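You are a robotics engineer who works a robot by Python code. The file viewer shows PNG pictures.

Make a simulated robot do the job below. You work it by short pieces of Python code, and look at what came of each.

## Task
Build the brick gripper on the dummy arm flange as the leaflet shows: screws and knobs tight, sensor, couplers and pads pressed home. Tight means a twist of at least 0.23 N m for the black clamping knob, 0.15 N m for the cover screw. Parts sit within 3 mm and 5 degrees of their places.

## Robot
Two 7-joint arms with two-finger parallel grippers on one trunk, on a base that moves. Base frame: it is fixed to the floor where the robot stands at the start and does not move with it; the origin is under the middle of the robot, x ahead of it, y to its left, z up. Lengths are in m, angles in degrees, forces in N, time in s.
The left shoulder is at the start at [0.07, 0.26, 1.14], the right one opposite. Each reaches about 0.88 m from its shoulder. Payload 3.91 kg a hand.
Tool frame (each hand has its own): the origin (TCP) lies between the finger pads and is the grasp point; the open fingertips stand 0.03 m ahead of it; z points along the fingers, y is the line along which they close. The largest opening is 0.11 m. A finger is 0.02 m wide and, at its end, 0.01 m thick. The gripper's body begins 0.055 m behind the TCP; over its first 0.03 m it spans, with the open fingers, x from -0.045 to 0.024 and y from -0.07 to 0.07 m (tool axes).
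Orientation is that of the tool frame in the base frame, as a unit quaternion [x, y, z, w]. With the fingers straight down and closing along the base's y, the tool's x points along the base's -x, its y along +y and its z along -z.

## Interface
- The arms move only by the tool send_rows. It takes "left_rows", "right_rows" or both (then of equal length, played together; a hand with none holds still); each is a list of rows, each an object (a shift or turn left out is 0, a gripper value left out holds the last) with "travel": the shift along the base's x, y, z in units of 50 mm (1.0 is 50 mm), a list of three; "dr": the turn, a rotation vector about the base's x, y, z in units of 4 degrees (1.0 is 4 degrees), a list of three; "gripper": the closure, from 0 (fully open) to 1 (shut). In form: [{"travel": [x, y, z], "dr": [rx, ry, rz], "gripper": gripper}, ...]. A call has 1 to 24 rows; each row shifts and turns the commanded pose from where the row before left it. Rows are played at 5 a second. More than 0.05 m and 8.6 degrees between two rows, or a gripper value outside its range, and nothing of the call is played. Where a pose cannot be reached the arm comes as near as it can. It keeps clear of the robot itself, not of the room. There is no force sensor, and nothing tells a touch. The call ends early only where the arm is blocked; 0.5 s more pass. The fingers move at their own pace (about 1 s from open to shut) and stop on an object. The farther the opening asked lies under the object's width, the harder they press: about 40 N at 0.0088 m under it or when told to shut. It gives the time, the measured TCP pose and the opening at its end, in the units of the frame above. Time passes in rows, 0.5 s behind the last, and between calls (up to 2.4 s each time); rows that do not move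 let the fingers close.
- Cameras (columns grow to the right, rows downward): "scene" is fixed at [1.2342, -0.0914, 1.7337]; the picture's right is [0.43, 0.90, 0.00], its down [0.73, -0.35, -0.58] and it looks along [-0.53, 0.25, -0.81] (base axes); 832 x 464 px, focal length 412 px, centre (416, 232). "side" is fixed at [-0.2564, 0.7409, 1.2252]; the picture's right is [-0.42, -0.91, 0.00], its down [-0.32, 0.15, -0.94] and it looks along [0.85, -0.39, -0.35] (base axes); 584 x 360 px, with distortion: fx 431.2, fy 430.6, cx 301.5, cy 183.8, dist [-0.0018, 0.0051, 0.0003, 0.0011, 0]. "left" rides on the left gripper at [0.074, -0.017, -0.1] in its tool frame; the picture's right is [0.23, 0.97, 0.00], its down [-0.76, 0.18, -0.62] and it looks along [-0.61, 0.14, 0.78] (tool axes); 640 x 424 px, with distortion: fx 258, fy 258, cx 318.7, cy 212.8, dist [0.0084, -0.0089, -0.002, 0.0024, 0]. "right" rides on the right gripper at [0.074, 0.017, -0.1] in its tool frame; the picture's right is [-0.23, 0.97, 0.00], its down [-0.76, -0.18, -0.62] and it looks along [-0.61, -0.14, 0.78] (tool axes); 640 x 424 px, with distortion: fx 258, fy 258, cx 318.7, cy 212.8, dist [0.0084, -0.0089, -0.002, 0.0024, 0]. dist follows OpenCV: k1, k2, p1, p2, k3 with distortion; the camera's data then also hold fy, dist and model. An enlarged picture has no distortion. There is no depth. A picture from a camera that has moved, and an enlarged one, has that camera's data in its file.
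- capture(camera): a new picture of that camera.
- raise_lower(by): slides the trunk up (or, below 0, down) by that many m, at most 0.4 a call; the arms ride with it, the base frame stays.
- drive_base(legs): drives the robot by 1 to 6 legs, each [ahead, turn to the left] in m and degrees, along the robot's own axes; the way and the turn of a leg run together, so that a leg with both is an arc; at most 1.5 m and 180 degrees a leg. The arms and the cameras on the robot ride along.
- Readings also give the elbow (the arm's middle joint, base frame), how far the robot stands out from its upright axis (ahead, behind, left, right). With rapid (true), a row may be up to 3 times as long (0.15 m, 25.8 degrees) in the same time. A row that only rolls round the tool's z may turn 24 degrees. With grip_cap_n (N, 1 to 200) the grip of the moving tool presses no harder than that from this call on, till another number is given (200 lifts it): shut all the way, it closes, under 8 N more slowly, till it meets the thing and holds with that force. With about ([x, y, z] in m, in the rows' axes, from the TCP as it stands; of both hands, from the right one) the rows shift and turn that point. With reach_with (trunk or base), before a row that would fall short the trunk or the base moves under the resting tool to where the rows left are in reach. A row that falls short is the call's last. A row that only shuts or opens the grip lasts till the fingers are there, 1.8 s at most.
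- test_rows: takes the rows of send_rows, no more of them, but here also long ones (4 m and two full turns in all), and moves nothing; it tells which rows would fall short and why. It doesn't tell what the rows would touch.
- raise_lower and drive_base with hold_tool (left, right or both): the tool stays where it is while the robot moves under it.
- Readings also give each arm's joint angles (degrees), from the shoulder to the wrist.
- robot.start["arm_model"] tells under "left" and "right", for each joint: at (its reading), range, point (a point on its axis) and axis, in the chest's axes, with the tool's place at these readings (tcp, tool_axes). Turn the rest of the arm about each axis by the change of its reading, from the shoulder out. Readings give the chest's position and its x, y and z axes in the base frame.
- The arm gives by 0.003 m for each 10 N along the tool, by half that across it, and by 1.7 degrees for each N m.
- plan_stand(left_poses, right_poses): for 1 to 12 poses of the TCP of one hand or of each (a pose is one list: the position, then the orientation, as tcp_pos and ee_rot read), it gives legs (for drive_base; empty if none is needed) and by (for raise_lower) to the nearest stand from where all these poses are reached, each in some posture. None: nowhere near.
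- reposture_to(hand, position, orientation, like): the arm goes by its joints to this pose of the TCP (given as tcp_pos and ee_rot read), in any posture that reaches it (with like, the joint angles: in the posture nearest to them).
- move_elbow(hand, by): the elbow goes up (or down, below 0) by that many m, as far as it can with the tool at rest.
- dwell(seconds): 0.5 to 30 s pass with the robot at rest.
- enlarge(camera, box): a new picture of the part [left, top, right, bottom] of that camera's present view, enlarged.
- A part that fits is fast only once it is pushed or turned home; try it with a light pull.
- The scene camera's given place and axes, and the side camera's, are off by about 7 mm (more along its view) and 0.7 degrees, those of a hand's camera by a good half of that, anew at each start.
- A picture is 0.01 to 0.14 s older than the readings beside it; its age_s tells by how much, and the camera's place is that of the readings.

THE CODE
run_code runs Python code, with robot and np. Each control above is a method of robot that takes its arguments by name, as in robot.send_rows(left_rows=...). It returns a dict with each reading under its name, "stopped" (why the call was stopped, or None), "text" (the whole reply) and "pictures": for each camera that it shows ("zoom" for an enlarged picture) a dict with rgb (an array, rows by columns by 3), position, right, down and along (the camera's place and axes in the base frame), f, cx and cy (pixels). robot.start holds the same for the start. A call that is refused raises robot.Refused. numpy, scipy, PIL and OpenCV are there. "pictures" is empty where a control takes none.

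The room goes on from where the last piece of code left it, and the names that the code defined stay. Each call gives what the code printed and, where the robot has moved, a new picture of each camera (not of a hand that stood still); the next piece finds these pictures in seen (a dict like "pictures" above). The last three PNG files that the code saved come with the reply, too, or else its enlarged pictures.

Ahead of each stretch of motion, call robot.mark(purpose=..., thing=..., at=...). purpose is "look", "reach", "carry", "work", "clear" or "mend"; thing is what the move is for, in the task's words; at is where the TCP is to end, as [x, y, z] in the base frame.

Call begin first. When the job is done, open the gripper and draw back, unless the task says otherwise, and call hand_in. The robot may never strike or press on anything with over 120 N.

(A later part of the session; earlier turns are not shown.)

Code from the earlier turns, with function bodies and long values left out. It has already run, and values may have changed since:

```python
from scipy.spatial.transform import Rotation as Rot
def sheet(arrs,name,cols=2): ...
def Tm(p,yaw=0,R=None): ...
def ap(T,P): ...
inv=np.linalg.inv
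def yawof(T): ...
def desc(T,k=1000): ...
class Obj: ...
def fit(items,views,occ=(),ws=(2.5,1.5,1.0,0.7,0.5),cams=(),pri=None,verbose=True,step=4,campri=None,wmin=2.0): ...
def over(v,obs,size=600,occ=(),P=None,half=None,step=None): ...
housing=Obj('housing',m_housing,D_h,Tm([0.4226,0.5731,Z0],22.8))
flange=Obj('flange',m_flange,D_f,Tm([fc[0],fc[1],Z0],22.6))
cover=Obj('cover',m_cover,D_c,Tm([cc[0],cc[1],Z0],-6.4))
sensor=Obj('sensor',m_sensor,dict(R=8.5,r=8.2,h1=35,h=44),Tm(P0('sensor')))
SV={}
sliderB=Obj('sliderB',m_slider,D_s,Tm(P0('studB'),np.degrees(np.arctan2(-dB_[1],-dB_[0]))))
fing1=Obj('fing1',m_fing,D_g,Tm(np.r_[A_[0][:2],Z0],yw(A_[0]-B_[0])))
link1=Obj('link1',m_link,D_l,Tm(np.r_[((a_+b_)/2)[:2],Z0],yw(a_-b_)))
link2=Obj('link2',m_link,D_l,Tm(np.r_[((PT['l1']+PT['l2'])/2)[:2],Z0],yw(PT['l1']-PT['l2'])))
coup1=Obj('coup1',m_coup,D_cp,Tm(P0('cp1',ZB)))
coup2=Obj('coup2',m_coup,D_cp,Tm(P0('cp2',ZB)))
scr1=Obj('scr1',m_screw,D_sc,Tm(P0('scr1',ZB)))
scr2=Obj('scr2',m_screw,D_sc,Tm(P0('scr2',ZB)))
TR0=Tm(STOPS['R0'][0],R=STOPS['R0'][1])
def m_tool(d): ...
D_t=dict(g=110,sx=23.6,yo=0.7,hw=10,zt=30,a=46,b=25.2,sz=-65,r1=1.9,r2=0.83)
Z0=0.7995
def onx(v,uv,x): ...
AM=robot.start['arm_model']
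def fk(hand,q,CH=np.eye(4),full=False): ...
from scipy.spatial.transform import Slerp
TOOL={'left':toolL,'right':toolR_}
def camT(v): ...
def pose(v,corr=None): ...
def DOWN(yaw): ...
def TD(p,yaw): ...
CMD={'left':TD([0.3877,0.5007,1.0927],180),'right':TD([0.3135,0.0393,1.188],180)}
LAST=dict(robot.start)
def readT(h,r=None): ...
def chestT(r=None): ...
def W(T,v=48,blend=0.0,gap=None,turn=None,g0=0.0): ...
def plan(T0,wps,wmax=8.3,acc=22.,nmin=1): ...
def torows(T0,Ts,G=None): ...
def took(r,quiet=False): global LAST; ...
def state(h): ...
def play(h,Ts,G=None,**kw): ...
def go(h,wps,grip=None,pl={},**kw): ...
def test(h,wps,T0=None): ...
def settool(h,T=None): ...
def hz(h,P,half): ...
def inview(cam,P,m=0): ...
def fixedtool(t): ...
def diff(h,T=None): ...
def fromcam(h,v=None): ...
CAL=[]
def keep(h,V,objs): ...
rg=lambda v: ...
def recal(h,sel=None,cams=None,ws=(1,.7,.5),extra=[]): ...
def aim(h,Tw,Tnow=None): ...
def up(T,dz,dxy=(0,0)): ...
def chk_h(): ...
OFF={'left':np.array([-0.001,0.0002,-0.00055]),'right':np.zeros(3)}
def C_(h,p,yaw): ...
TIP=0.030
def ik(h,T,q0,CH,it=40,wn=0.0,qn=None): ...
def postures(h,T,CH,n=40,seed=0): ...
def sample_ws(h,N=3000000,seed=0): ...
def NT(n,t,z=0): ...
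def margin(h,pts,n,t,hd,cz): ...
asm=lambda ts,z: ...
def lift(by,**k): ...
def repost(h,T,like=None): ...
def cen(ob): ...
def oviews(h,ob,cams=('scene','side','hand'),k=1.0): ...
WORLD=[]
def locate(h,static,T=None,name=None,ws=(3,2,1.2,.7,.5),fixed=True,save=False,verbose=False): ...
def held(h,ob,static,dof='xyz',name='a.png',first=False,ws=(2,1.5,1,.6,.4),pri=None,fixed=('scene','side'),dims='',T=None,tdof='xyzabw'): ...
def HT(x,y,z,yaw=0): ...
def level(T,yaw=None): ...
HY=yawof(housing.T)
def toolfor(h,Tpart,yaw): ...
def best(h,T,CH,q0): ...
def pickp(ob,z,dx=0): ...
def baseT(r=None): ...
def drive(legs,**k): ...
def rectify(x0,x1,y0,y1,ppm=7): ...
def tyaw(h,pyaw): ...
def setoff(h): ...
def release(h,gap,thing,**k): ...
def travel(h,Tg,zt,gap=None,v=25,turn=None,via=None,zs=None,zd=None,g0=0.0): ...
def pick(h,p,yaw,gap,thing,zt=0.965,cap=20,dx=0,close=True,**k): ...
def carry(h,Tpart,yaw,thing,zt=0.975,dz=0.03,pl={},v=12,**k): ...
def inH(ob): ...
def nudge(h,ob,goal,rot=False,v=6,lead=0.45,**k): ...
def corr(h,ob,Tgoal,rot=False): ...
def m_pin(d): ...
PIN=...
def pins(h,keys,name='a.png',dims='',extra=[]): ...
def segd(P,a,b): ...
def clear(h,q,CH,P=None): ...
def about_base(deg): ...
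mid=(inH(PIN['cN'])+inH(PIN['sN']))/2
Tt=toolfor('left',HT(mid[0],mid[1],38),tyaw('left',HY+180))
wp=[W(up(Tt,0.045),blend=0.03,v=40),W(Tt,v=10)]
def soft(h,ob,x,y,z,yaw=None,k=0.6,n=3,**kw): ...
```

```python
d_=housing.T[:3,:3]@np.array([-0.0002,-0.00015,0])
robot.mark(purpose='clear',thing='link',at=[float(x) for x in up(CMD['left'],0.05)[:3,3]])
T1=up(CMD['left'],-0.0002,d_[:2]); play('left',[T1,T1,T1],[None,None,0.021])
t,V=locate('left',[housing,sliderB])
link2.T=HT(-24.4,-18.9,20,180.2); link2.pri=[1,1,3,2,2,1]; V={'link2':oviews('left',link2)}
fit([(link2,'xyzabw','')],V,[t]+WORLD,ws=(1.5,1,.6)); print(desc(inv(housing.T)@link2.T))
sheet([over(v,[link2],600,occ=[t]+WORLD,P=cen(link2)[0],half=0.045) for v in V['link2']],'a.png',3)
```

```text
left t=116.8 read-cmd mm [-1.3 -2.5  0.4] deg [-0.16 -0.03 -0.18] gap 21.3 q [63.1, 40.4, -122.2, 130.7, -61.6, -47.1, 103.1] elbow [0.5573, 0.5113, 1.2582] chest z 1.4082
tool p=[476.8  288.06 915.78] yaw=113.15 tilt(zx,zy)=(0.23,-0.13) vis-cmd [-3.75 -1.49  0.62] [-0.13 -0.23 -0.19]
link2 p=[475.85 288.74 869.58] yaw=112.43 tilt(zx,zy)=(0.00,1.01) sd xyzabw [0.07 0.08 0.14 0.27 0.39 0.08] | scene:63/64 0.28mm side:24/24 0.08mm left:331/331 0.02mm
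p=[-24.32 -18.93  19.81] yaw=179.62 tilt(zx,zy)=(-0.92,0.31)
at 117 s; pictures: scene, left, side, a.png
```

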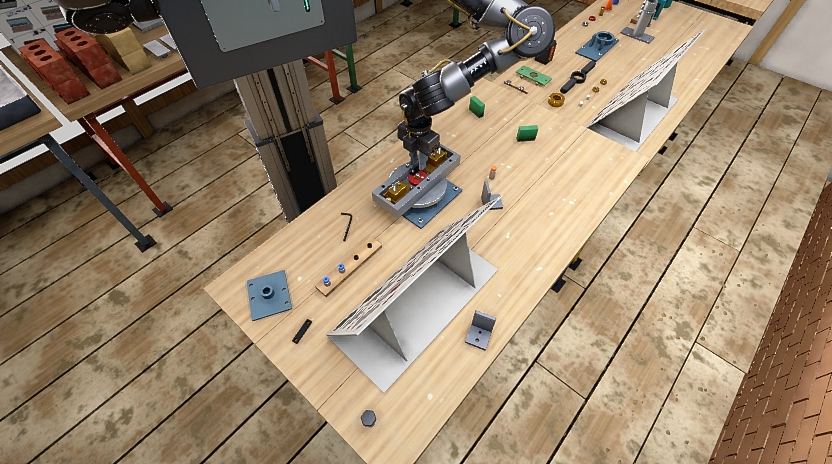

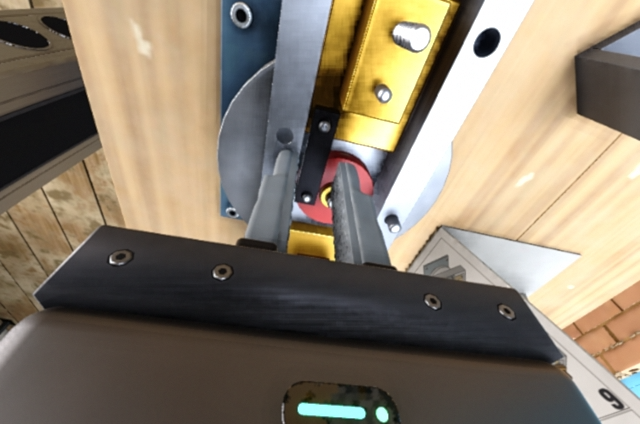

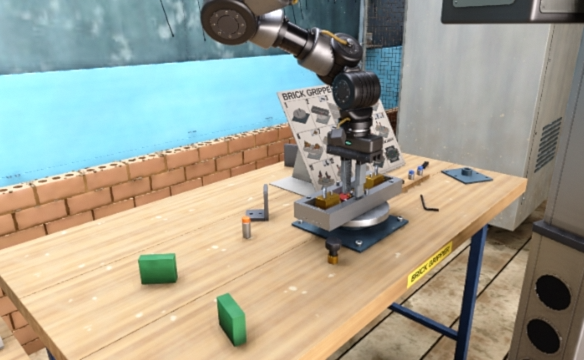

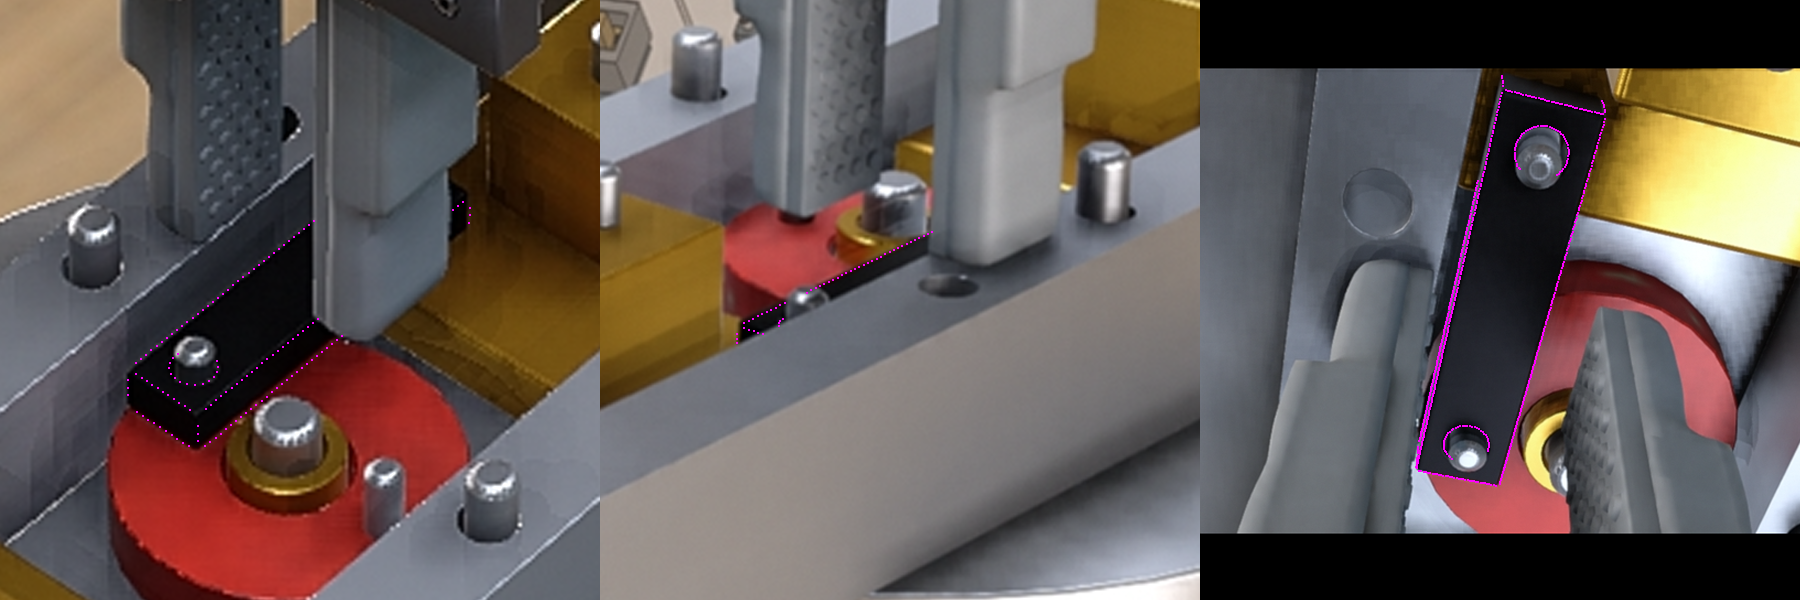

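```python
WORLD.append(link2)
go('left',[W(up(CMD['left'],0.065),v=35)])
robot.mark(purpose='reach',thing='link',at=[float(link1.T[0,3]),float(link1.T[1,3]),0.835])
drive([[0,45.5]])
CH=chestT()
def track(h,Ts,q0=None,CH=None):
    q=np.array(LAST[h+'_joint angles'] if q0 is None else q0,float); CH=chestT() if CH is None else CH; out=[]; rg7=AM[h]['range'][6]; AM[h]['range'][6]=[-720,720]
    for T in Ts: q,e=ik(h,T,q,CH); out.append(np.r_[q,e*1000,clear(h,q,CH)[0]*1000])
    AM[h]['range'][6]=rg7; return np.array(out)
l1=link1.T[:3,3]
for yaw,turn in[(127.5,None),(-52.5,-282)]:
    y0=yawof(CMD['right'])%360; ym=y0+(yaw-y0)*0.45
    wp=[W(TD(NT(0.70,-0.13,1.2),ym),blend=0.12),W(TD([l1[0],l1[1],0.95],yaw),blend=0.05),W(TD([l1[0],l1[1],0.836],yaw)),W(TD([l1[0],l1[1],0.97],yaw)),W(TD(NT(0.63,-0.2,0.97),yaw)),W(TD(HT(24,18.5,110)[:3,3],yaw-14.7)),W(TD(HT(24,18.5,66)[:3,3],yaw-14.7))]
    Ts,_=plan(CMD['right'],wp); o_=track('right',Ts); print(yaw,len(Ts)); print(np.round(o_[::3]).astype(int))
```

```text
4 rows
left t=118.0 read-cmd mm [-2.2 -2.9  0.1] deg [-0.16 -0.03 -0.08] gap 21.5 q [73.7, 36.2, -125.8, 143.2, -70.9, -43.9, 122.8] elbow [0.5965, 0.4855, 1.3029] chest z 1.4097
base [0.2581, 0.0007, 50.1] chest [0.2579, 0.0, 1.4099] [0.6453, 0.7639, 0.0]
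left t=121.0 read-cmd mm [-1.6 -2.3 -0.8] deg [ 0.13  0.09 -0.13] gap 21.5 q [73.5, 36.3, -125.8, 143.0, -70.9, -44.0, 122.6] elbow [0.1459, 0.5798, 1.3017] chest z 1.4099
right t=121.0 read-cmd mm [-1.2  0.3  0. ] deg [ 0.    0.   -0.03] gap 109.9 q [141.6, -1.8, -83.9, 104.1, -76.4, 50.4, -154.6] elbow [0.6221, 0.0893, 1.7068] chest z 1.4099
127.5 40
[[ 140   -1  -84  106  -76   49 -153    0  474]
 [ 129   12  -86  125  -75   37 -134    0  367]
 [ 118   26  -95  136  -77   22 -125    0  249]
 [ 106   42 -105  141  -78    5 -121    0  158]
 [ 104   58 -128  143  -68  -16 -119    0  101]
 [  91   80 -134  133  -55  -28 -135    0   66]
 [  72   76 -143  113  -21  -26 -146    0   40]
 [  70   74 -144  111  -18  -25 -146    0   33]
 [  90   90 -140  126  -46  -27 -142    0   77]
 [  86   62 -140  134  -46  -36 -110    0   59]
 [  85   35 -136  132  -52  -34  -81    0  100]
 [  84   17 -130  125  -56  -27  -61    0   72]
 [  83    0 -124  107  -59  -16  -49    0  124]
 [  78   -2 -126   99  -56  -17  -54    0  114]]
-52.5 58
[[ 141   -1  -84  105  -76   50 -153    0  474]
 [ 133    5  -83  116  -77   43 -128    0  423]
 [ 127   13  -85  126  -77   36 -102    0  359]
 [ 121   20  -89  133  -78   29  -81    0  297]
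 [ 115   28  -94  137  -79   20  -63    0  236]
 [ 109   36  -99  139  -80   12  -45    0  186]
 [ 104   44 -104  142  -80    4  -27    0  154]
 [  99   52 -108  144  -79   -5   -9    0  134]
 [ 100   59 -121  144  -72  -15    6    0  105]
 [  94   69 -125  141  -68  -22   16    0   68]
 [  88   78 -128  135  -60  -27   23    0   65]
 [  82   85 -131  128  -48  -28   30    0   57]
 [  68   77 -138  113  -23  -26   33    0   40]
 [  67   75 -139  111  -20  -26   33    0   33]
 [  84   90 -134  126  -46  -27   38    0   77]
 [  82   64 -134  134  -50  -36   70    0   59]
 [  82   37 -131  132  -57  -34   99    0  100]
 [  82   19 -126  125  -60  -28  119    0   72]
 [  81    2 -120  107  -63  -17  130    0  124]
 [  76    0 -123   99  -60  -19  125    0  114]]
at 121 s; pictures: scene, right, left, side
```

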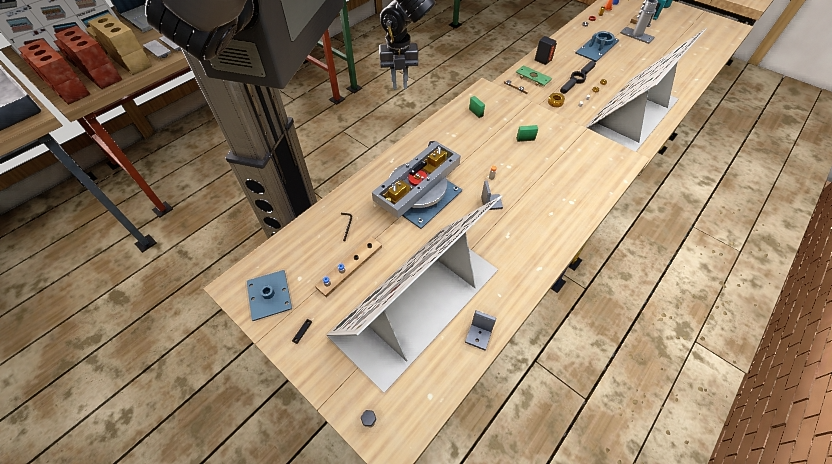

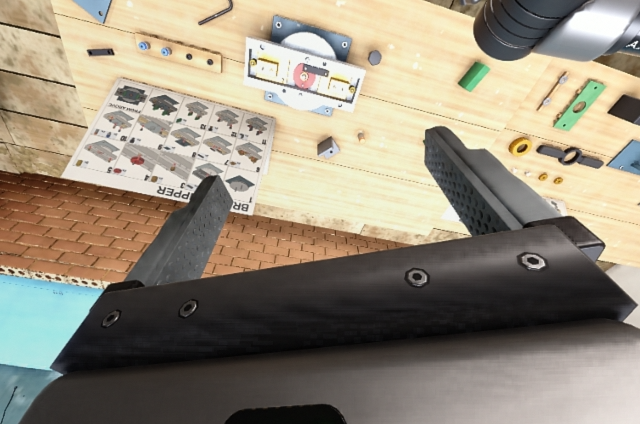

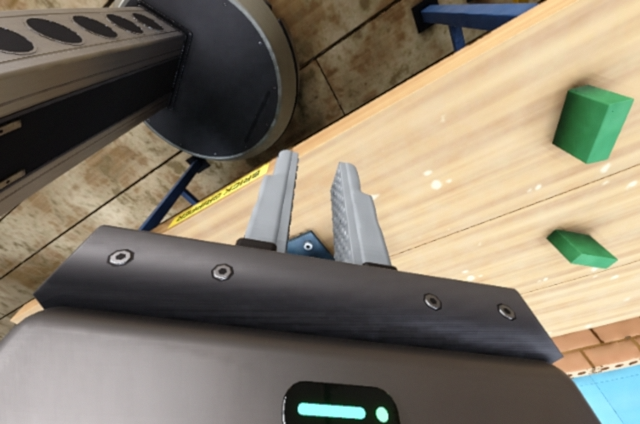

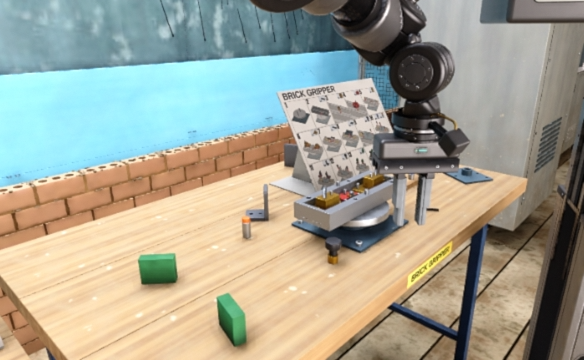

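```python
def go2(wl,wr,**kw):
    TL,GL=plan(CMD['left'],wl); TR,GR=plan(CMD['right'],wr); N=max(len(TL),len(TR))
    TL+=[TL[-1]]*(N-len(TL)); GL+=[None]*(N-len(GL)); TR+=[TR[-1]]*(N-len(TR)); GR+=[None]*(N-len(GR)); print(N,'rows')
    k=int(np.ceil(N/24)); tx=robot.test_rows(left_rows=torows(CMD['left'],TL[::-1][::k][::-1]),right_rows=torows(CMD['right'],TR[::-1][::k][::-1]))['text']
    if 'every row' not in tx: raise RuntimeError(tx)
    k=int(np.ceil(N/k))
    for i in range(0,N,k):
        r=robot.send_rows(left_rows=torows(CMD['left'],TL[i:i+k],GL[i:i+k]),right_rows=torows(CMD['right'],TR[i:i+k],GR[i:i+k]),**kw); took(r); CMD['left']=TL[i:i+k][-1].copy(); CMD['right']=TR[i:i+k][-1].copy()
        if r['stopped']: raise RuntimeError('stopped')
    state('left'); state('right')
OFF['right']=np.array([-0.001,0,0])
wr=[W(TD(NT(0.66,-0.04,1.10),180),blend=0.15,gap=0.034),W(C_('right',[l1[0],l1[1],0.94],127.5),blend=0.04),W(C_('right',[l1[0],l1[1],0.87],127.5),v=25)]
wl=[W(TD([0.35,0.60,1.02],140))]
go2(wl,wr)
print(np.round(clear('right',LAST['right_joint angles'],chestT()),3))
t,V=locate('right',[link1,coup2,coup1,cover],name='a.png',verbose=True,ws=(5,3,2,1,.6),T=readT('right'))
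```

```text
22 rows
left t=125.7 read-cmd mm [-2.3 -3.6 -0.7] deg [ 0.25  0.03 -0.13] gap 21.5 q [88.6, 39.2, -115.2, 95.8, -64.3, -3.8, 56.1] elbow [0.1379, 0.5995, 1.3918] chest z 1.4112
right t=125.7 read-cmd mm [-0.5 -0.5 -0.7] deg [0.05 0.1  0.04] gap 33.9 q [55.8, 77.1, -125.1, 110.0, -23.6, -25.6, -149.0] elbow [0.8314, -0.2891, 1.3323] chest z 1.4112
[0.031 4.   ]
gr p=[ 773.71 -165.03  868.45] yaw=127.47 tilt(zx,zy)=(-0.34,0.09) sd xyzabw [0.07 0.08 0.14 0.07 0.05 0.03] | scene:31/35 0.26mm side:90/90 0.33mm
link1 p=[ 773.28 -163.32  799.5 ] yaw=127.48 tilt(zx,zy)=(0.00,0.00) sd  [] | right:389/389 0.08mm
coup2 p=[684.23 -68.21 813.98] yaw=0.00 tilt(zx,zy)=(0.00,0.00) sd  [] | 
coup1 p=[664.94 -21.98 813.99] yaw=0.00 tilt(zx,zy)=(0.00,0.00) sd  [] | 
cover p=[ 642.64 -210.43  799.5 ] yaw=-6.33 tilt(zx,zy)=(0.00,0.00) sd  [] | right:541/557 0.11mm
tool p=[ 773.71 -165.03  868.45] yaw=127.47 tilt(zx,zy)=(-0.34,0.09) vis-cmd [-0.58 -1.71 -1.55] [ 0.09  0.34 -0.03]
at 126 s; pictures: scene, right, left, side, a.png
```

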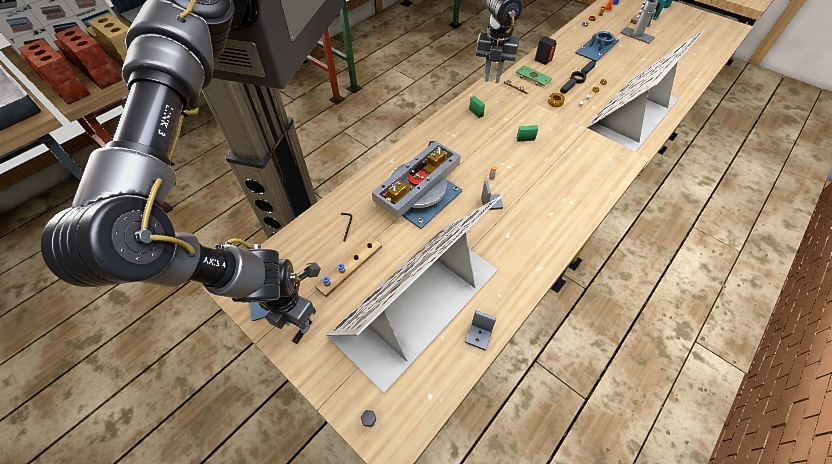

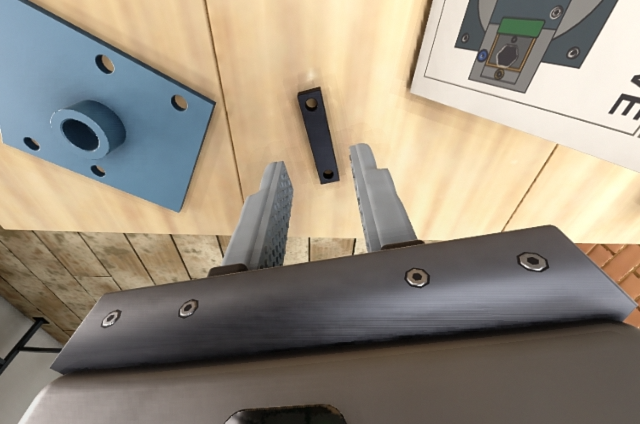

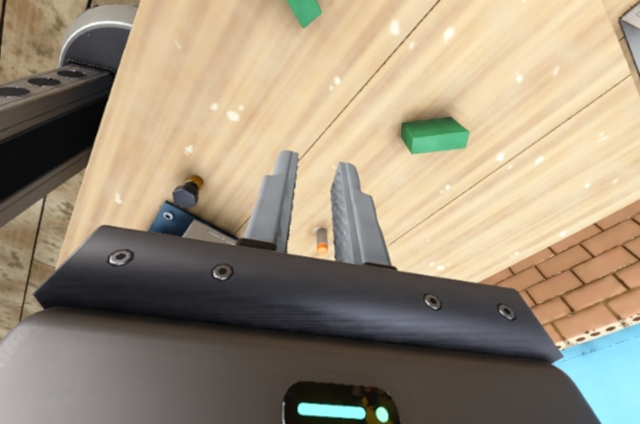

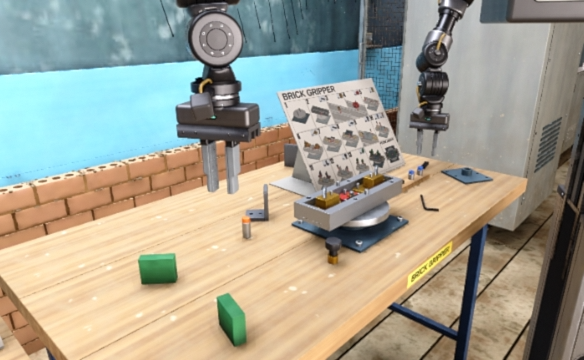

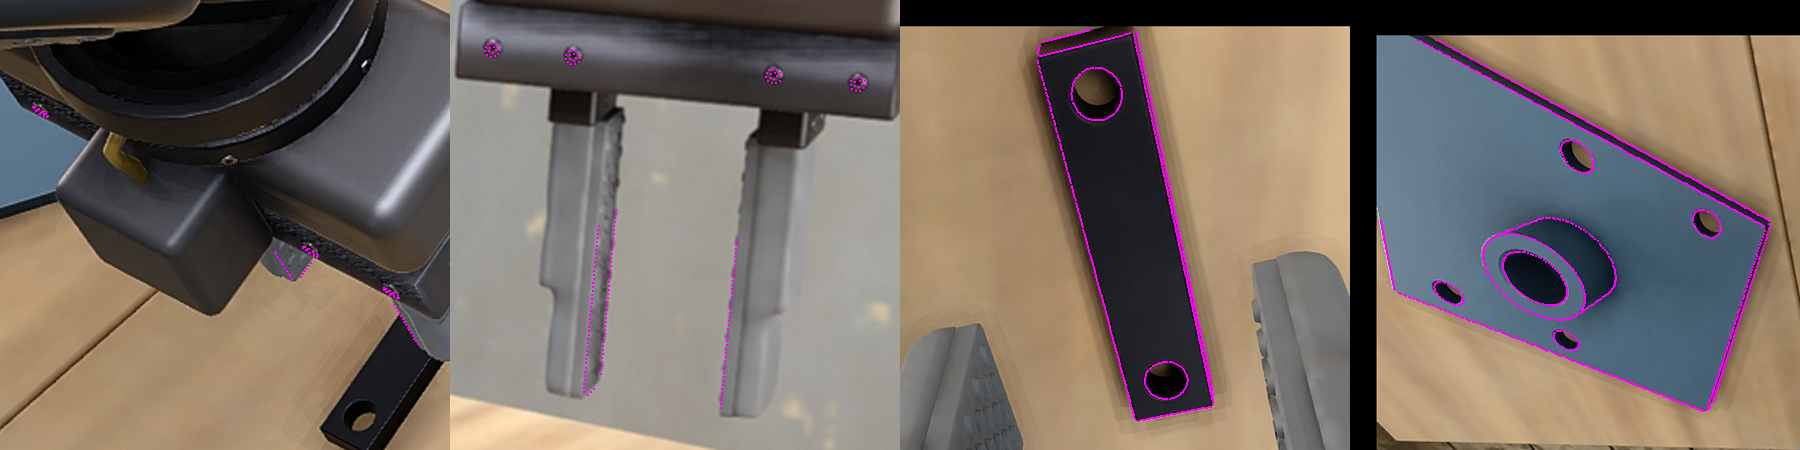

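```python
def selfviews(h):
    t=TOOL[h]; g=t.d['g']/2000; return [hz(h,ap(t.T,p),h_) for p,h_ in[((0.0235,-0.036,-0.065),0.014),((0.0235,0.036,-0.065),0.014),((0,-g,0.01),0.03),((0,g,0.01),0.03)]]
V['gr']+=selfviews('right'); keep('right',V,[link1,cover])
t0_=Obj('gr#s',m_tool,dict(D_t),Tm([0.31329,0.03931,1.18863],R=Rot.from_rotvec(np.radians([0,0.11,-0.05])).as_matrix()@DOWN(180))); t0_.pri=[2,2,2,.4,.4,.4]
rg=lambda v:dict(v,rig=t0_,occ=[t0_]) if v['cam']=='right' else v
VV={'gr#s':[rg(v) for v in SV['gr']]}; it=[(t0_,'xyzabw','')]
for ob in(flange,cover,sensor,fing1,coup1,coup2,scr1,scr2):
    o2=Obj(ob.name+'#sr',ob.fn,ob.d,ob.T); VV[o2.name]=[rg(v) for v in SV[ob.name] if v['cam']=='right']; it.append((o2,'',''))
CAL.append(('right',it,VV,TD([0.3135,0.0393,1.188],180),TR0,TR0))
recal('right')
t,V=locate('right',[link1,cover]); setoff('right')
Tg=C_('right',[l1[0],l1[1],Z0+0.0052+TIP],yawof(link1.T))
go('right',[W(up(Tg,0.012),blend=0.004,v=12),W(Tg,v=5)],pl=dict(acc=8))
t,V=locate('right',[link1,cover],name='a.png'); print(desc(inv(t.T)@link1.T))
```

```text
gr#3 p=[ 773.64 -164.9   868.33] yaw=127.48 tilt(zx,zy)=(-0.34,-0.04) sd xyzabw [0.09 0.09 0.17 0.09 0.07 0.04] | scene:18/20 0.16mm side:55/55 0.29mm right:76/77 0.08mm right:85/85 0.09mm right:171/173 0.21mm right:156/163 0.20mm
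link1#3 p=[ 773.28 -163.32  799.5 ] yaw=127.48 tilt(zx,zy)=(0.00,0.00) sd  [] | right:268/268 0.06mm
cover#3 p=[ 642.64 -210.43  799.5 ] yaw=-6.33 tilt(zx,zy)=(0.00,0.00) sd  [] | right:365/377 0.10mm
gr#s p=[ 313.46   39.34 1188.75] yaw=179.95 tilt(zx,zy)=(-0.16,-0.02) sd xyzabw [0.3  0.1  0.23 0.02 0.06 0.03] | right:86/87 0.06mm right:97/97 0.07mm right:101/101 0.07mm right:91/91 0.06mm scene:89/89 0.15mm
flange#sr p=[503.18 273.84 799.5 ] yaw=22.71 tilt(zx,zy)=(0.00,0.00) sd  [] | right:419/419 0.37mm
cover#sr p=[ 642.64 -210.43  799.5 ] yaw=-6.33 tilt(zx,zy)=(0.00,0.00) sd  [] | right:317/329 0.09mm
sensor#sr p=[546.04 505.73 799.5 ] yaw=0.00 tilt(zx,zy)=(0.00,0.00) sd  [] | right:97/104 0.08mm
fing1#sr p=[637.73 465.08 799.5 ] yaw=69.74 tilt(zx,zy)=(0.00,0.00) sd  [] | right:174/175 0.16mm
coup1#sr p=[664.94 -21.98 813.99] yaw=0.00 tilt(zx,zy)=(0.00,0.00) sd  [] | right:50/50 0.10mm
coup2#sr p=[684.23 -68.21 813.98] yaw=0.00 tilt(zx,zy)=(0.00,0.00) sd  [] | right:48/48 0.08mm
scr1#sr p=[626.29  70.35 813.86] yaw=0.00 tilt(zx,zy)=(0.00,0.00) sd  [] | right:27/27 0.09mm
scr2#sr p=[645.62  24.18 813.84] yaw=0.00 tilt(zx,zy)=(0.00,0.00) sd  [] | right:26/26 0.06mm
  cam right_he [-0.0093 -0.0156  0.0132] [ 0.0143 -0.0157 -0.0171]
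   vis-cmd [-0.64 -1.58 -1.67] [-0.04  0.34 -0.02]   vis-read [-0.16 -1.1  -0.97] [-0.09  0.24 -0.05]   vis-camdata [-1.    0.08 -1.42] [-0.12  0.12  0.12]
   vis-cmd [-0.04  0.04  0.75] [-0.02  0.16 -0.05]   vis-read [ 0.16 -0.36  1.25] [-0.02  0.28  0.06]   vis-camdata [ 0.16 -0.36  1.25] [-0.02  0.28  0.06]
tool p=[ 773.44 -164.72  868.61] yaw=127.55 tilt(zx,zy)=(-0.20,-0.08) vis-cmd [-0.84 -1.4  -1.39] [-0.08  0.2   0.05]
6 rows
right t=127.3 read-cmd mm [-1.8 -1.  -0.1] deg [0.05 0.1  0.06] gap 33.9 q [51.3, 72.2, -125.3, 104.1, -18.7, -24.3, -149.1] elbow [0.8353, -0.2663, 1.3096] chest z 1.4112
tool p=[ 772.62 -162.57  834.95] yaw=127.56 tilt(zx,zy)=(-0.25,0.01) vis-cmd [-1.51 -0.64 -1.14] [0.01 0.25 0.08]
p=[-1.11  0.18 35.45] yaw=0.08 tilt(zx,zy)=(0.16,-0.19)
at 127 s; pictures: scene, right, side, a.png
```

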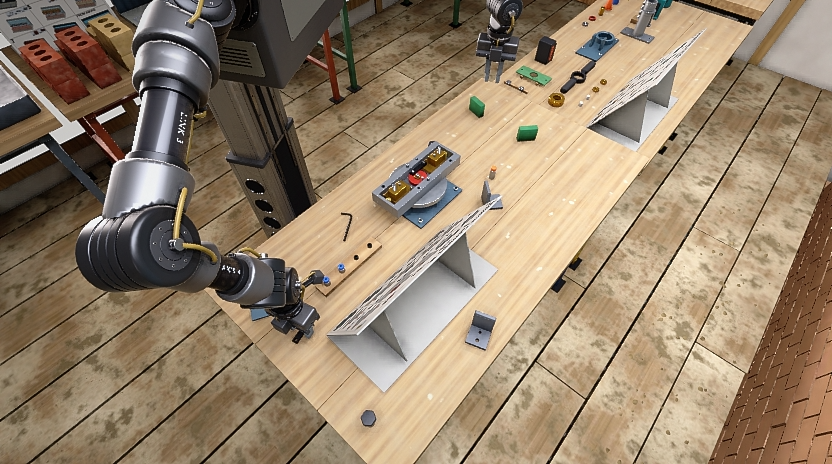

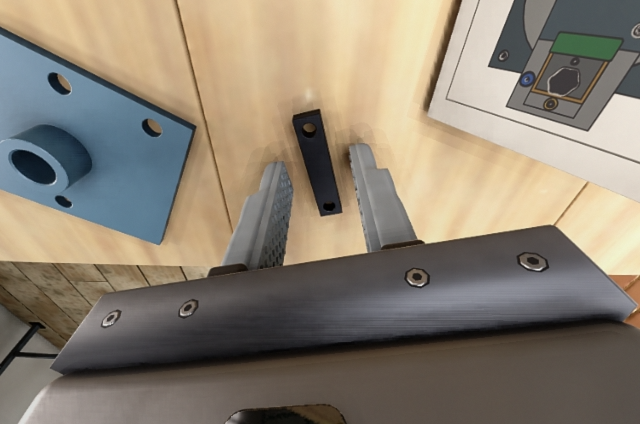

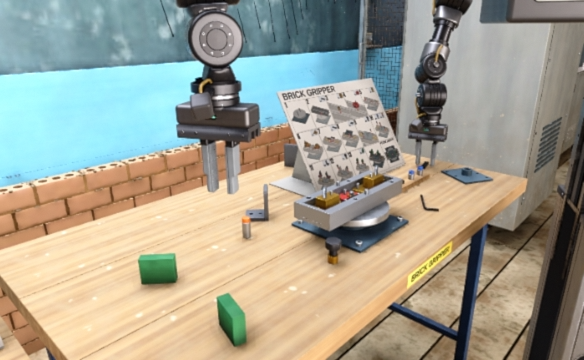

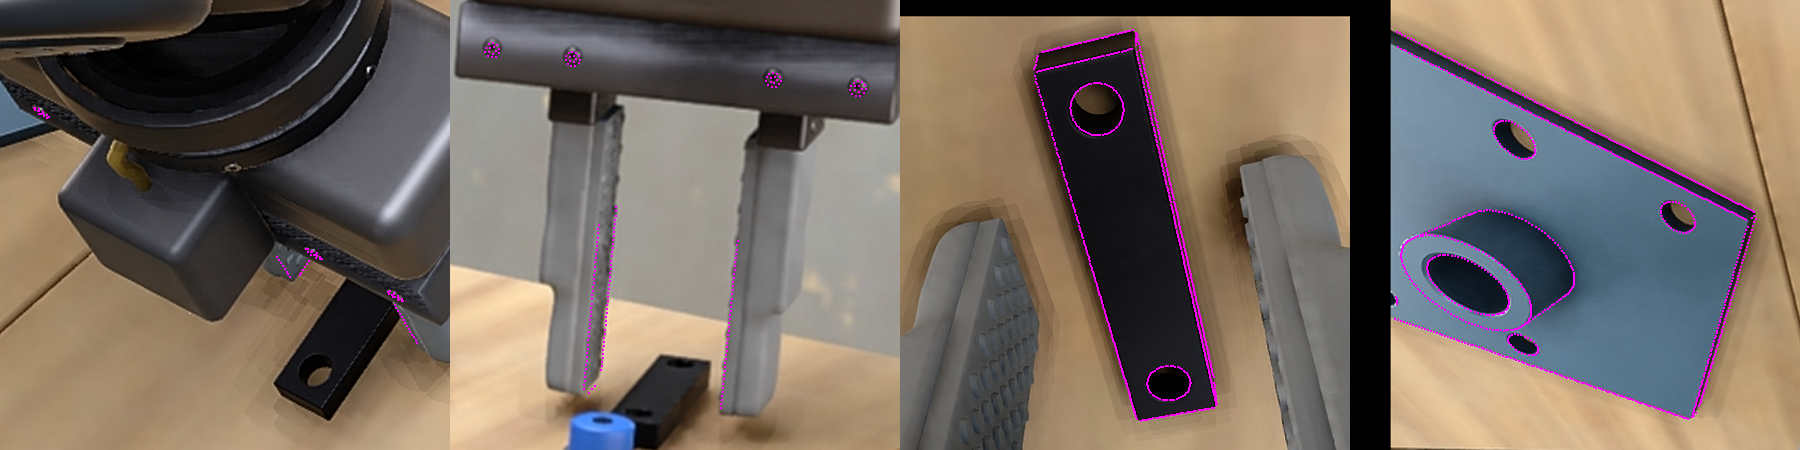

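```python
go('right',[W(up(CMD['right'],-0.0002,(0.0003,-0.0004)),v=2)],grip=0.0,grip_cap_n=12)
V=held('right',link1,[cover],'xyw',first=True,name=None)
pins(None,['cF','sF'],name='b.png')
mid=(inH(PIN['cF'])+inH(PIN['sF']))/2; print(mid)
OFF['right']=np.array([-0.001,-0.001,-0.001])
carry('right',HT(mid[0],mid[1],38),tyaw('right',HY+180),'link',zt=0.975,dz=0.007,v=10,pl=dict(acc=14))
V=held('right',link1,[housing,sliderB],'xyzabw')
```

```text
2 rows
right t=129.6 read-cmd mm [-1.7 -1.   0.1] deg [0.05 0.1  0.06] gap 13.4 q [51.3, 72.3, -125.3, 104.1, -18.8, -24.2, -149.1] elbow [0.8357, -0.2682, 1.3072] chest z 1.4112
tool p=[ 773.35 -163.04  835.45] yaw=127.44 tilt(zx,zy)=(-0.24,0.07) vis-cmd [-1.08 -0.71 -0.44] [ 0.07  0.24 -0.04]
gr p=[ 773.12 -162.98  835.39] yaw=127.52 tilt(zx,zy)=(-0.15,-0.01) sd xyzabw [0.09 0.08 0.17 0.07 0.07 0.05] | scene:37/37 0.15mm side:87/88 0.22mm
link1 p=[ 773.6  -163.88  799.5 ] yaw=127.40 tilt(zx,zy)=(0.00,0.00) sd xyw [0.1  0.1  0.11] | scene:71/71 0.37mm side:38/41 0.55mm right:229/236 0.05mm
cover p=[ 642.64 -210.43  799.5 ] yaw=-6.33 tilt(zx,zy)=(0.00,0.00) sd  [] | right:457/480 0.09mm
 vis-cmd [-1.31 -0.66 -0.5 ] [-0.01  0.15  0.04]
 in hand p=[-1.06 -0.09 35.89] yaw=0.12 tilt(zx,zy)=(0.08,-0.12)
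 in housing p=[508.31  80.22 -50.28] yaw=-165.40 tilt(zx,zy)=(0.02,-0.08)
cF p=[519.65 281.1  881.54] yaw=0.00 tilt(zx,zy)=(0.00,0.00) sd xyz [0.42 0.28 0.28] | scene:17/18 0.04mm side:26/28 0.09mm
sF p=[537.85 236.61 881.5 ] yaw=0.00 tilt(zx,zy)=(0.00,0.00) sd xyz [0.43 0.28 0.31] | scene:18/18 0.15mm side:26/28 0.04mm
cF [-0.29 18.46 31.82]
sF [47.77 18.   31.76]
[23.738  18.2323 31.7895]
21 rows
right t=134.5 read-cmd mm [-0.6 -1.2 -1.8] deg [ 0.16  0.03 -0.24] gap 13.4 q [73.0, 2.1, -116.3, 99.1, -65.8, -21.1, -56.4] elbow [0.7232, 0.1677, 1.2878] chest z 1.4093
tool p=[527.14 260.51 923.17] yaw=112.83 tilt(zx,zy)=(0.11,-0.05) vis-cmd [-2.29 -0.35 -1.45] [-0.05 -0.11 -0.09]
gr p=[527.07 260.52 923.22] yaw=112.82 tilt(zx,zy)=(0.20,-0.09) sd xyzabw [0.07 0.07 0.08 0.06 0.08 0.03] | scene:53/53 0.20mm side:116/123 0.14mm
link1 p=[527.01 259.7  888.21] yaw=113.03 tilt(zx,zy)=(3.39,1.98) sd xyzabw [0.08 0.1  0.1  0.28 0.47 0.12] | scene:61/62 0.23mm side:67/71 0.16mm right:238/238 0.05mm
housing p=[502.7  273.64 849.75] yaw=-67.20 tilt(zx,zy)=(0.07,0.05) sd  [] | right:602/620 0.05mm right:225/225 0.05mm
sliderB p=[464.82 361.42 857.46] yaw=113.34 tilt(zx,zy)=(0.53,-0.14) sd  [] | 
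 vis-cmd [-2.36 -0.35 -1.39] [-0.09 -0.2  -0.1 ]
 in hand p=[-0.64 -0.47 35.02] yaw=-0.20 tilt(zx,zy)=(0.35,4.05)
 in housing p=[22.29 16.95 38.47] yaw=-179.78 tilt(zx,zy)=(-0.50,3.81)
at 134 s; pictures: scene, right, side, b.png, a.png
```

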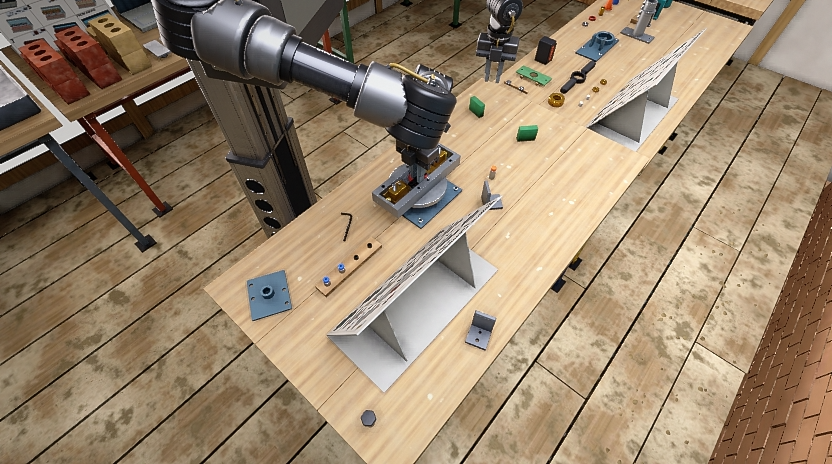

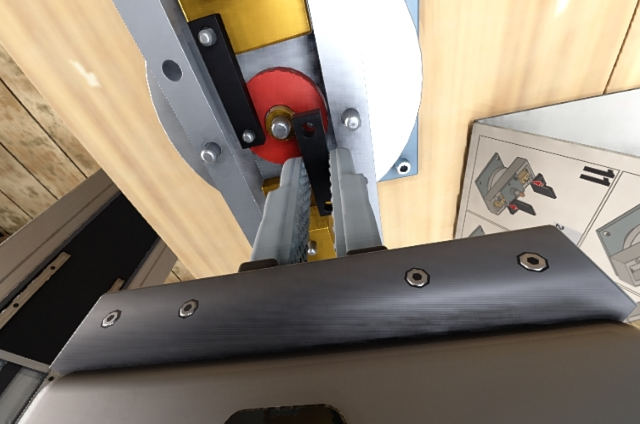

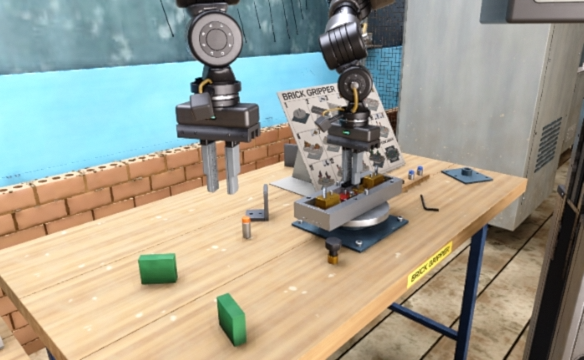

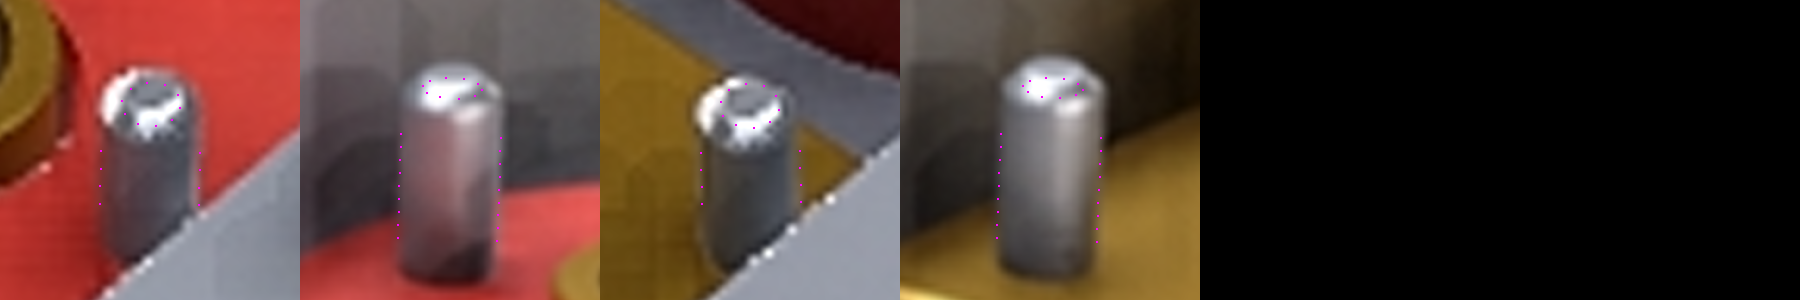

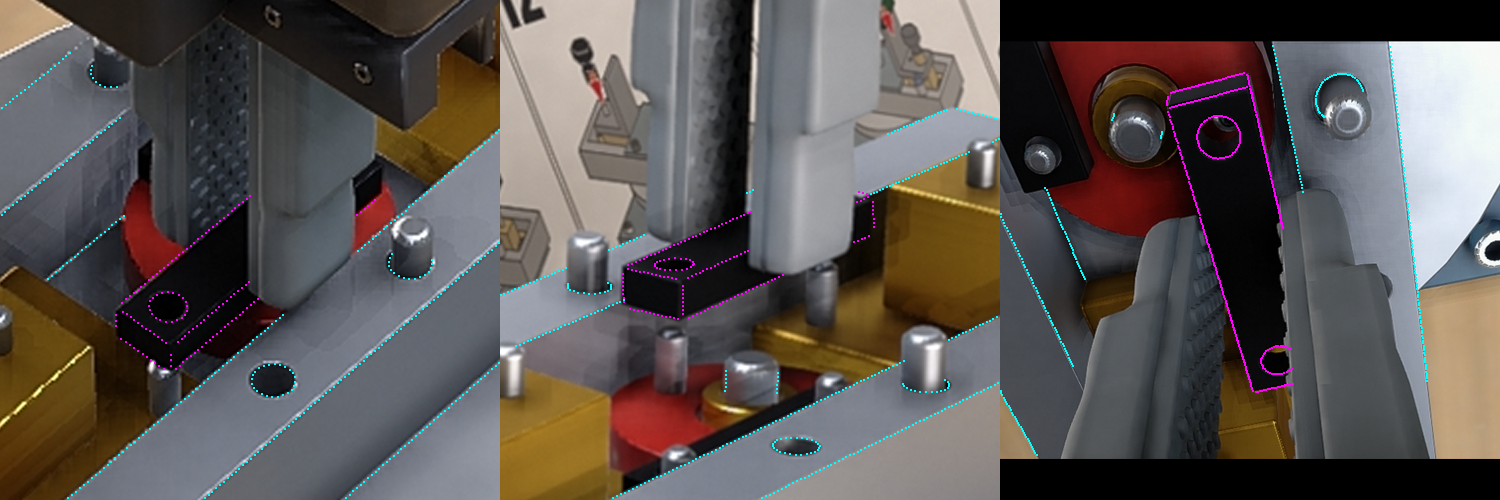

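```python
soft('right',link1,23.74,18.1,32.6,179.5,k=0.75,n=4)
V=held('right',link1,[housing,link2],'xyzabw'); print('tip over wall',(inv(housing.T)@TOOL['right'].T)[2,3]*1000-29.8-36)
```

```text
right t=135.6 read-cmd mm [ 0.6 -0.3 -1.6] deg [ 0.25 -0.03 -0.2 ] gap 13.4 q [72.4, 2.3, -116.6, 98.2, -65.1, -21.3, -57.0] elbow [0.7216, 0.1691, 1.2823] chest z 1.4093
tool p=[529.11 260.82 917.33] yaw=112.15 tilt(zx,zy)=(0.25,0.11) vis-cmd [-1.53  0.62 -1.41] [ 0.11 -0.25 -0.23]
gr p=[529.06 260.81 917.32] yaw=112.15 tilt(zx,zy)=(0.28,0.11) sd xyzabw [0.06 0.06 0.09 0.05 0.08 0.03] | scene:52/53 0.25mm side:122/122 0.22mm
link1 p=[529.02 260.22 882.58] yaw=112.34 tilt(zx,zy)=(3.59,1.33) sd xyzabw [0.07 0.09 0.11 0.28 0.49 0.13] | scene:61/62 0.36mm side:64/69 0.11mm right:233/238 0.06mm
housing p=[502.7  273.64 849.75] yaw=-67.20 tilt(zx,zy)=(0.07,0.05) sd  [] | right:592/610 0.05mm right:217/218 0.04mm
link2 p=[475.85 288.74 869.58] yaw=112.43 tilt(zx,zy)=(0.00,1.01) sd  [] | right:366/366 0.12mm
 vis-cmd [-1.59  0.61 -1.42] [ 0.11 -0.28 -0.23]
 in hand p=[-0.53 -0.45 34.74] yaw=-0.19 tilt(zx,zy)=(-0.13,4.13)
 in housing p=[22.58 19.01 32.85] yaw=179.54 tilt(zx,zy)=(0.19,3.74)
tip over wall 1.790678514216964
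at 136 s; pictures: scene, right, side, a.png
```

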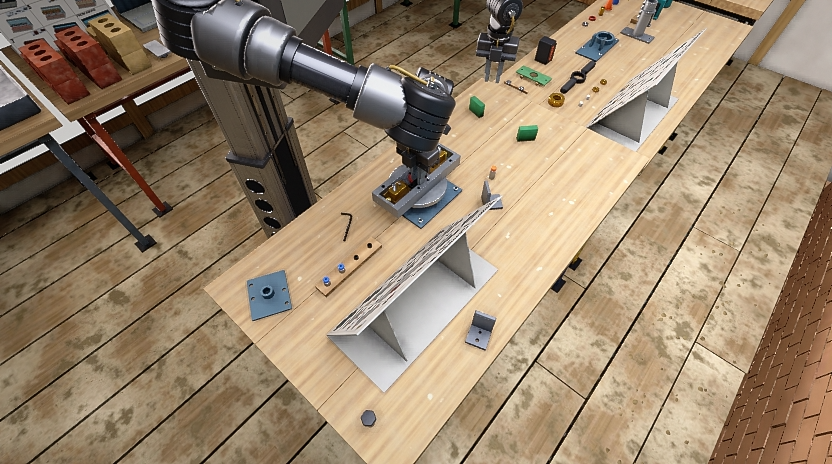

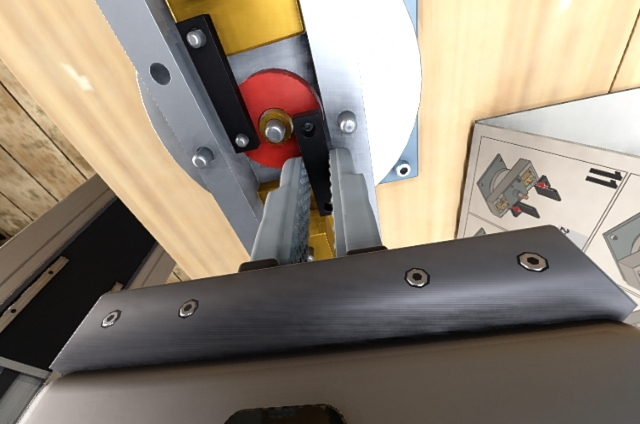

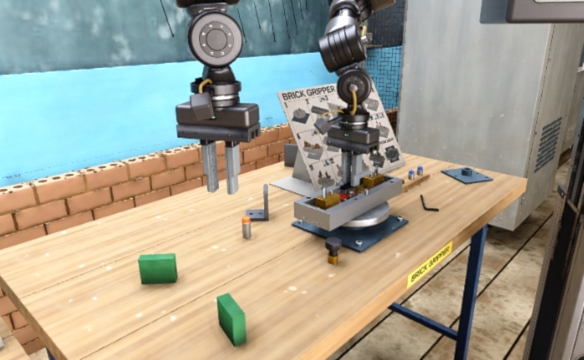

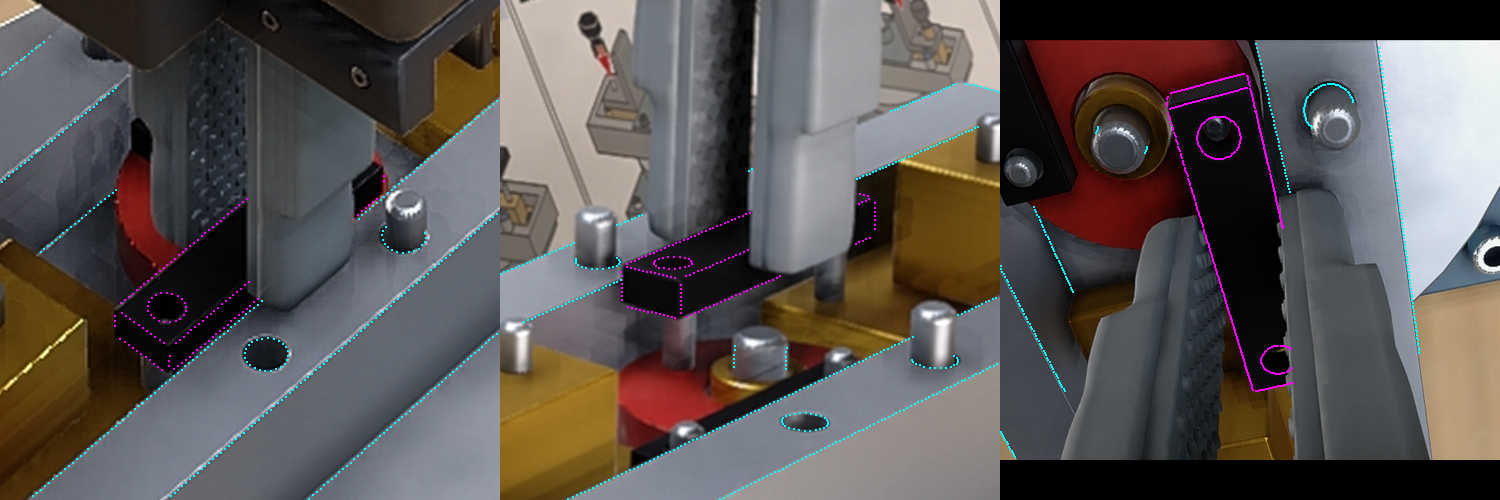

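```python
soft('right',link1,23.74,18.1,31.3,179.5,k=0.65,n=3)
V=held('right',link1,[housing,link2],'xyzabw'); print('tip over wall',(inv(housing.T)@TOOL['right'].T)[2,3]*1000-29.8-36)
```

```text
right t=136.6 read-cmd mm [-0.9 -0.3 -1.1] deg [ 0.25 -0.03 -0.18] gap 13.4 q [72.3, 2.3, -116.7, 98.3, -65.1, -21.5, -56.9] elbow [0.7231, 0.1662, 1.2819] chest z 1.4093
tool p=[528.43 259.58 916.66] yaw=112.21 tilt(zx,zy)=(0.27,0.04) vis-cmd [-1.96  0.31 -0.54] [ 0.04 -0.27 -0.15]
gr p=[528.38 259.5  916.61] yaw=112.16 tilt(zx,zy)=(0.27,0.10) sd xyzabw [0.06 0.05 0.08 0.05 0.08 0.03] | scene:53/53 0.22mm side:122/122 0.18mm
link1 p=[528.35 258.85 881.79] yaw=112.33 tilt(zx,zy)=(3.51,1.50) sd xyzabw [0.07 0.09 0.11 0.27 0.48 0.13] | scene:60/61 0.19mm side:64/68 0.13mm right:236/238 0.05mm
housing p=[502.7  273.64 849.75] yaw=-67.20 tilt(zx,zy)=(0.07,0.05) sd  [] | right:619/633 0.04mm right:223/223 0.04mm
link2 p=[475.85 288.74 869.58] yaw=112.43 tilt(zx,zy)=(0.00,1.01) sd  [] | right:360/360 0.11mm
 vis-cmd [-2.01  0.23 -0.59] [ 0.1  -0.27 -0.19]
 in hand p=[-0.58 -0.45 34.82] yaw=-0.17 tilt(zx,zy)=(0.06,4.10)
 in housing p=[23.58 17.86 32.05] yaw=179.53 tilt(zx,zy)=(-0.01,3.73)
tip over wall 1.0774801182645604
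at 137 s; pictures: scene, side, a.png
```

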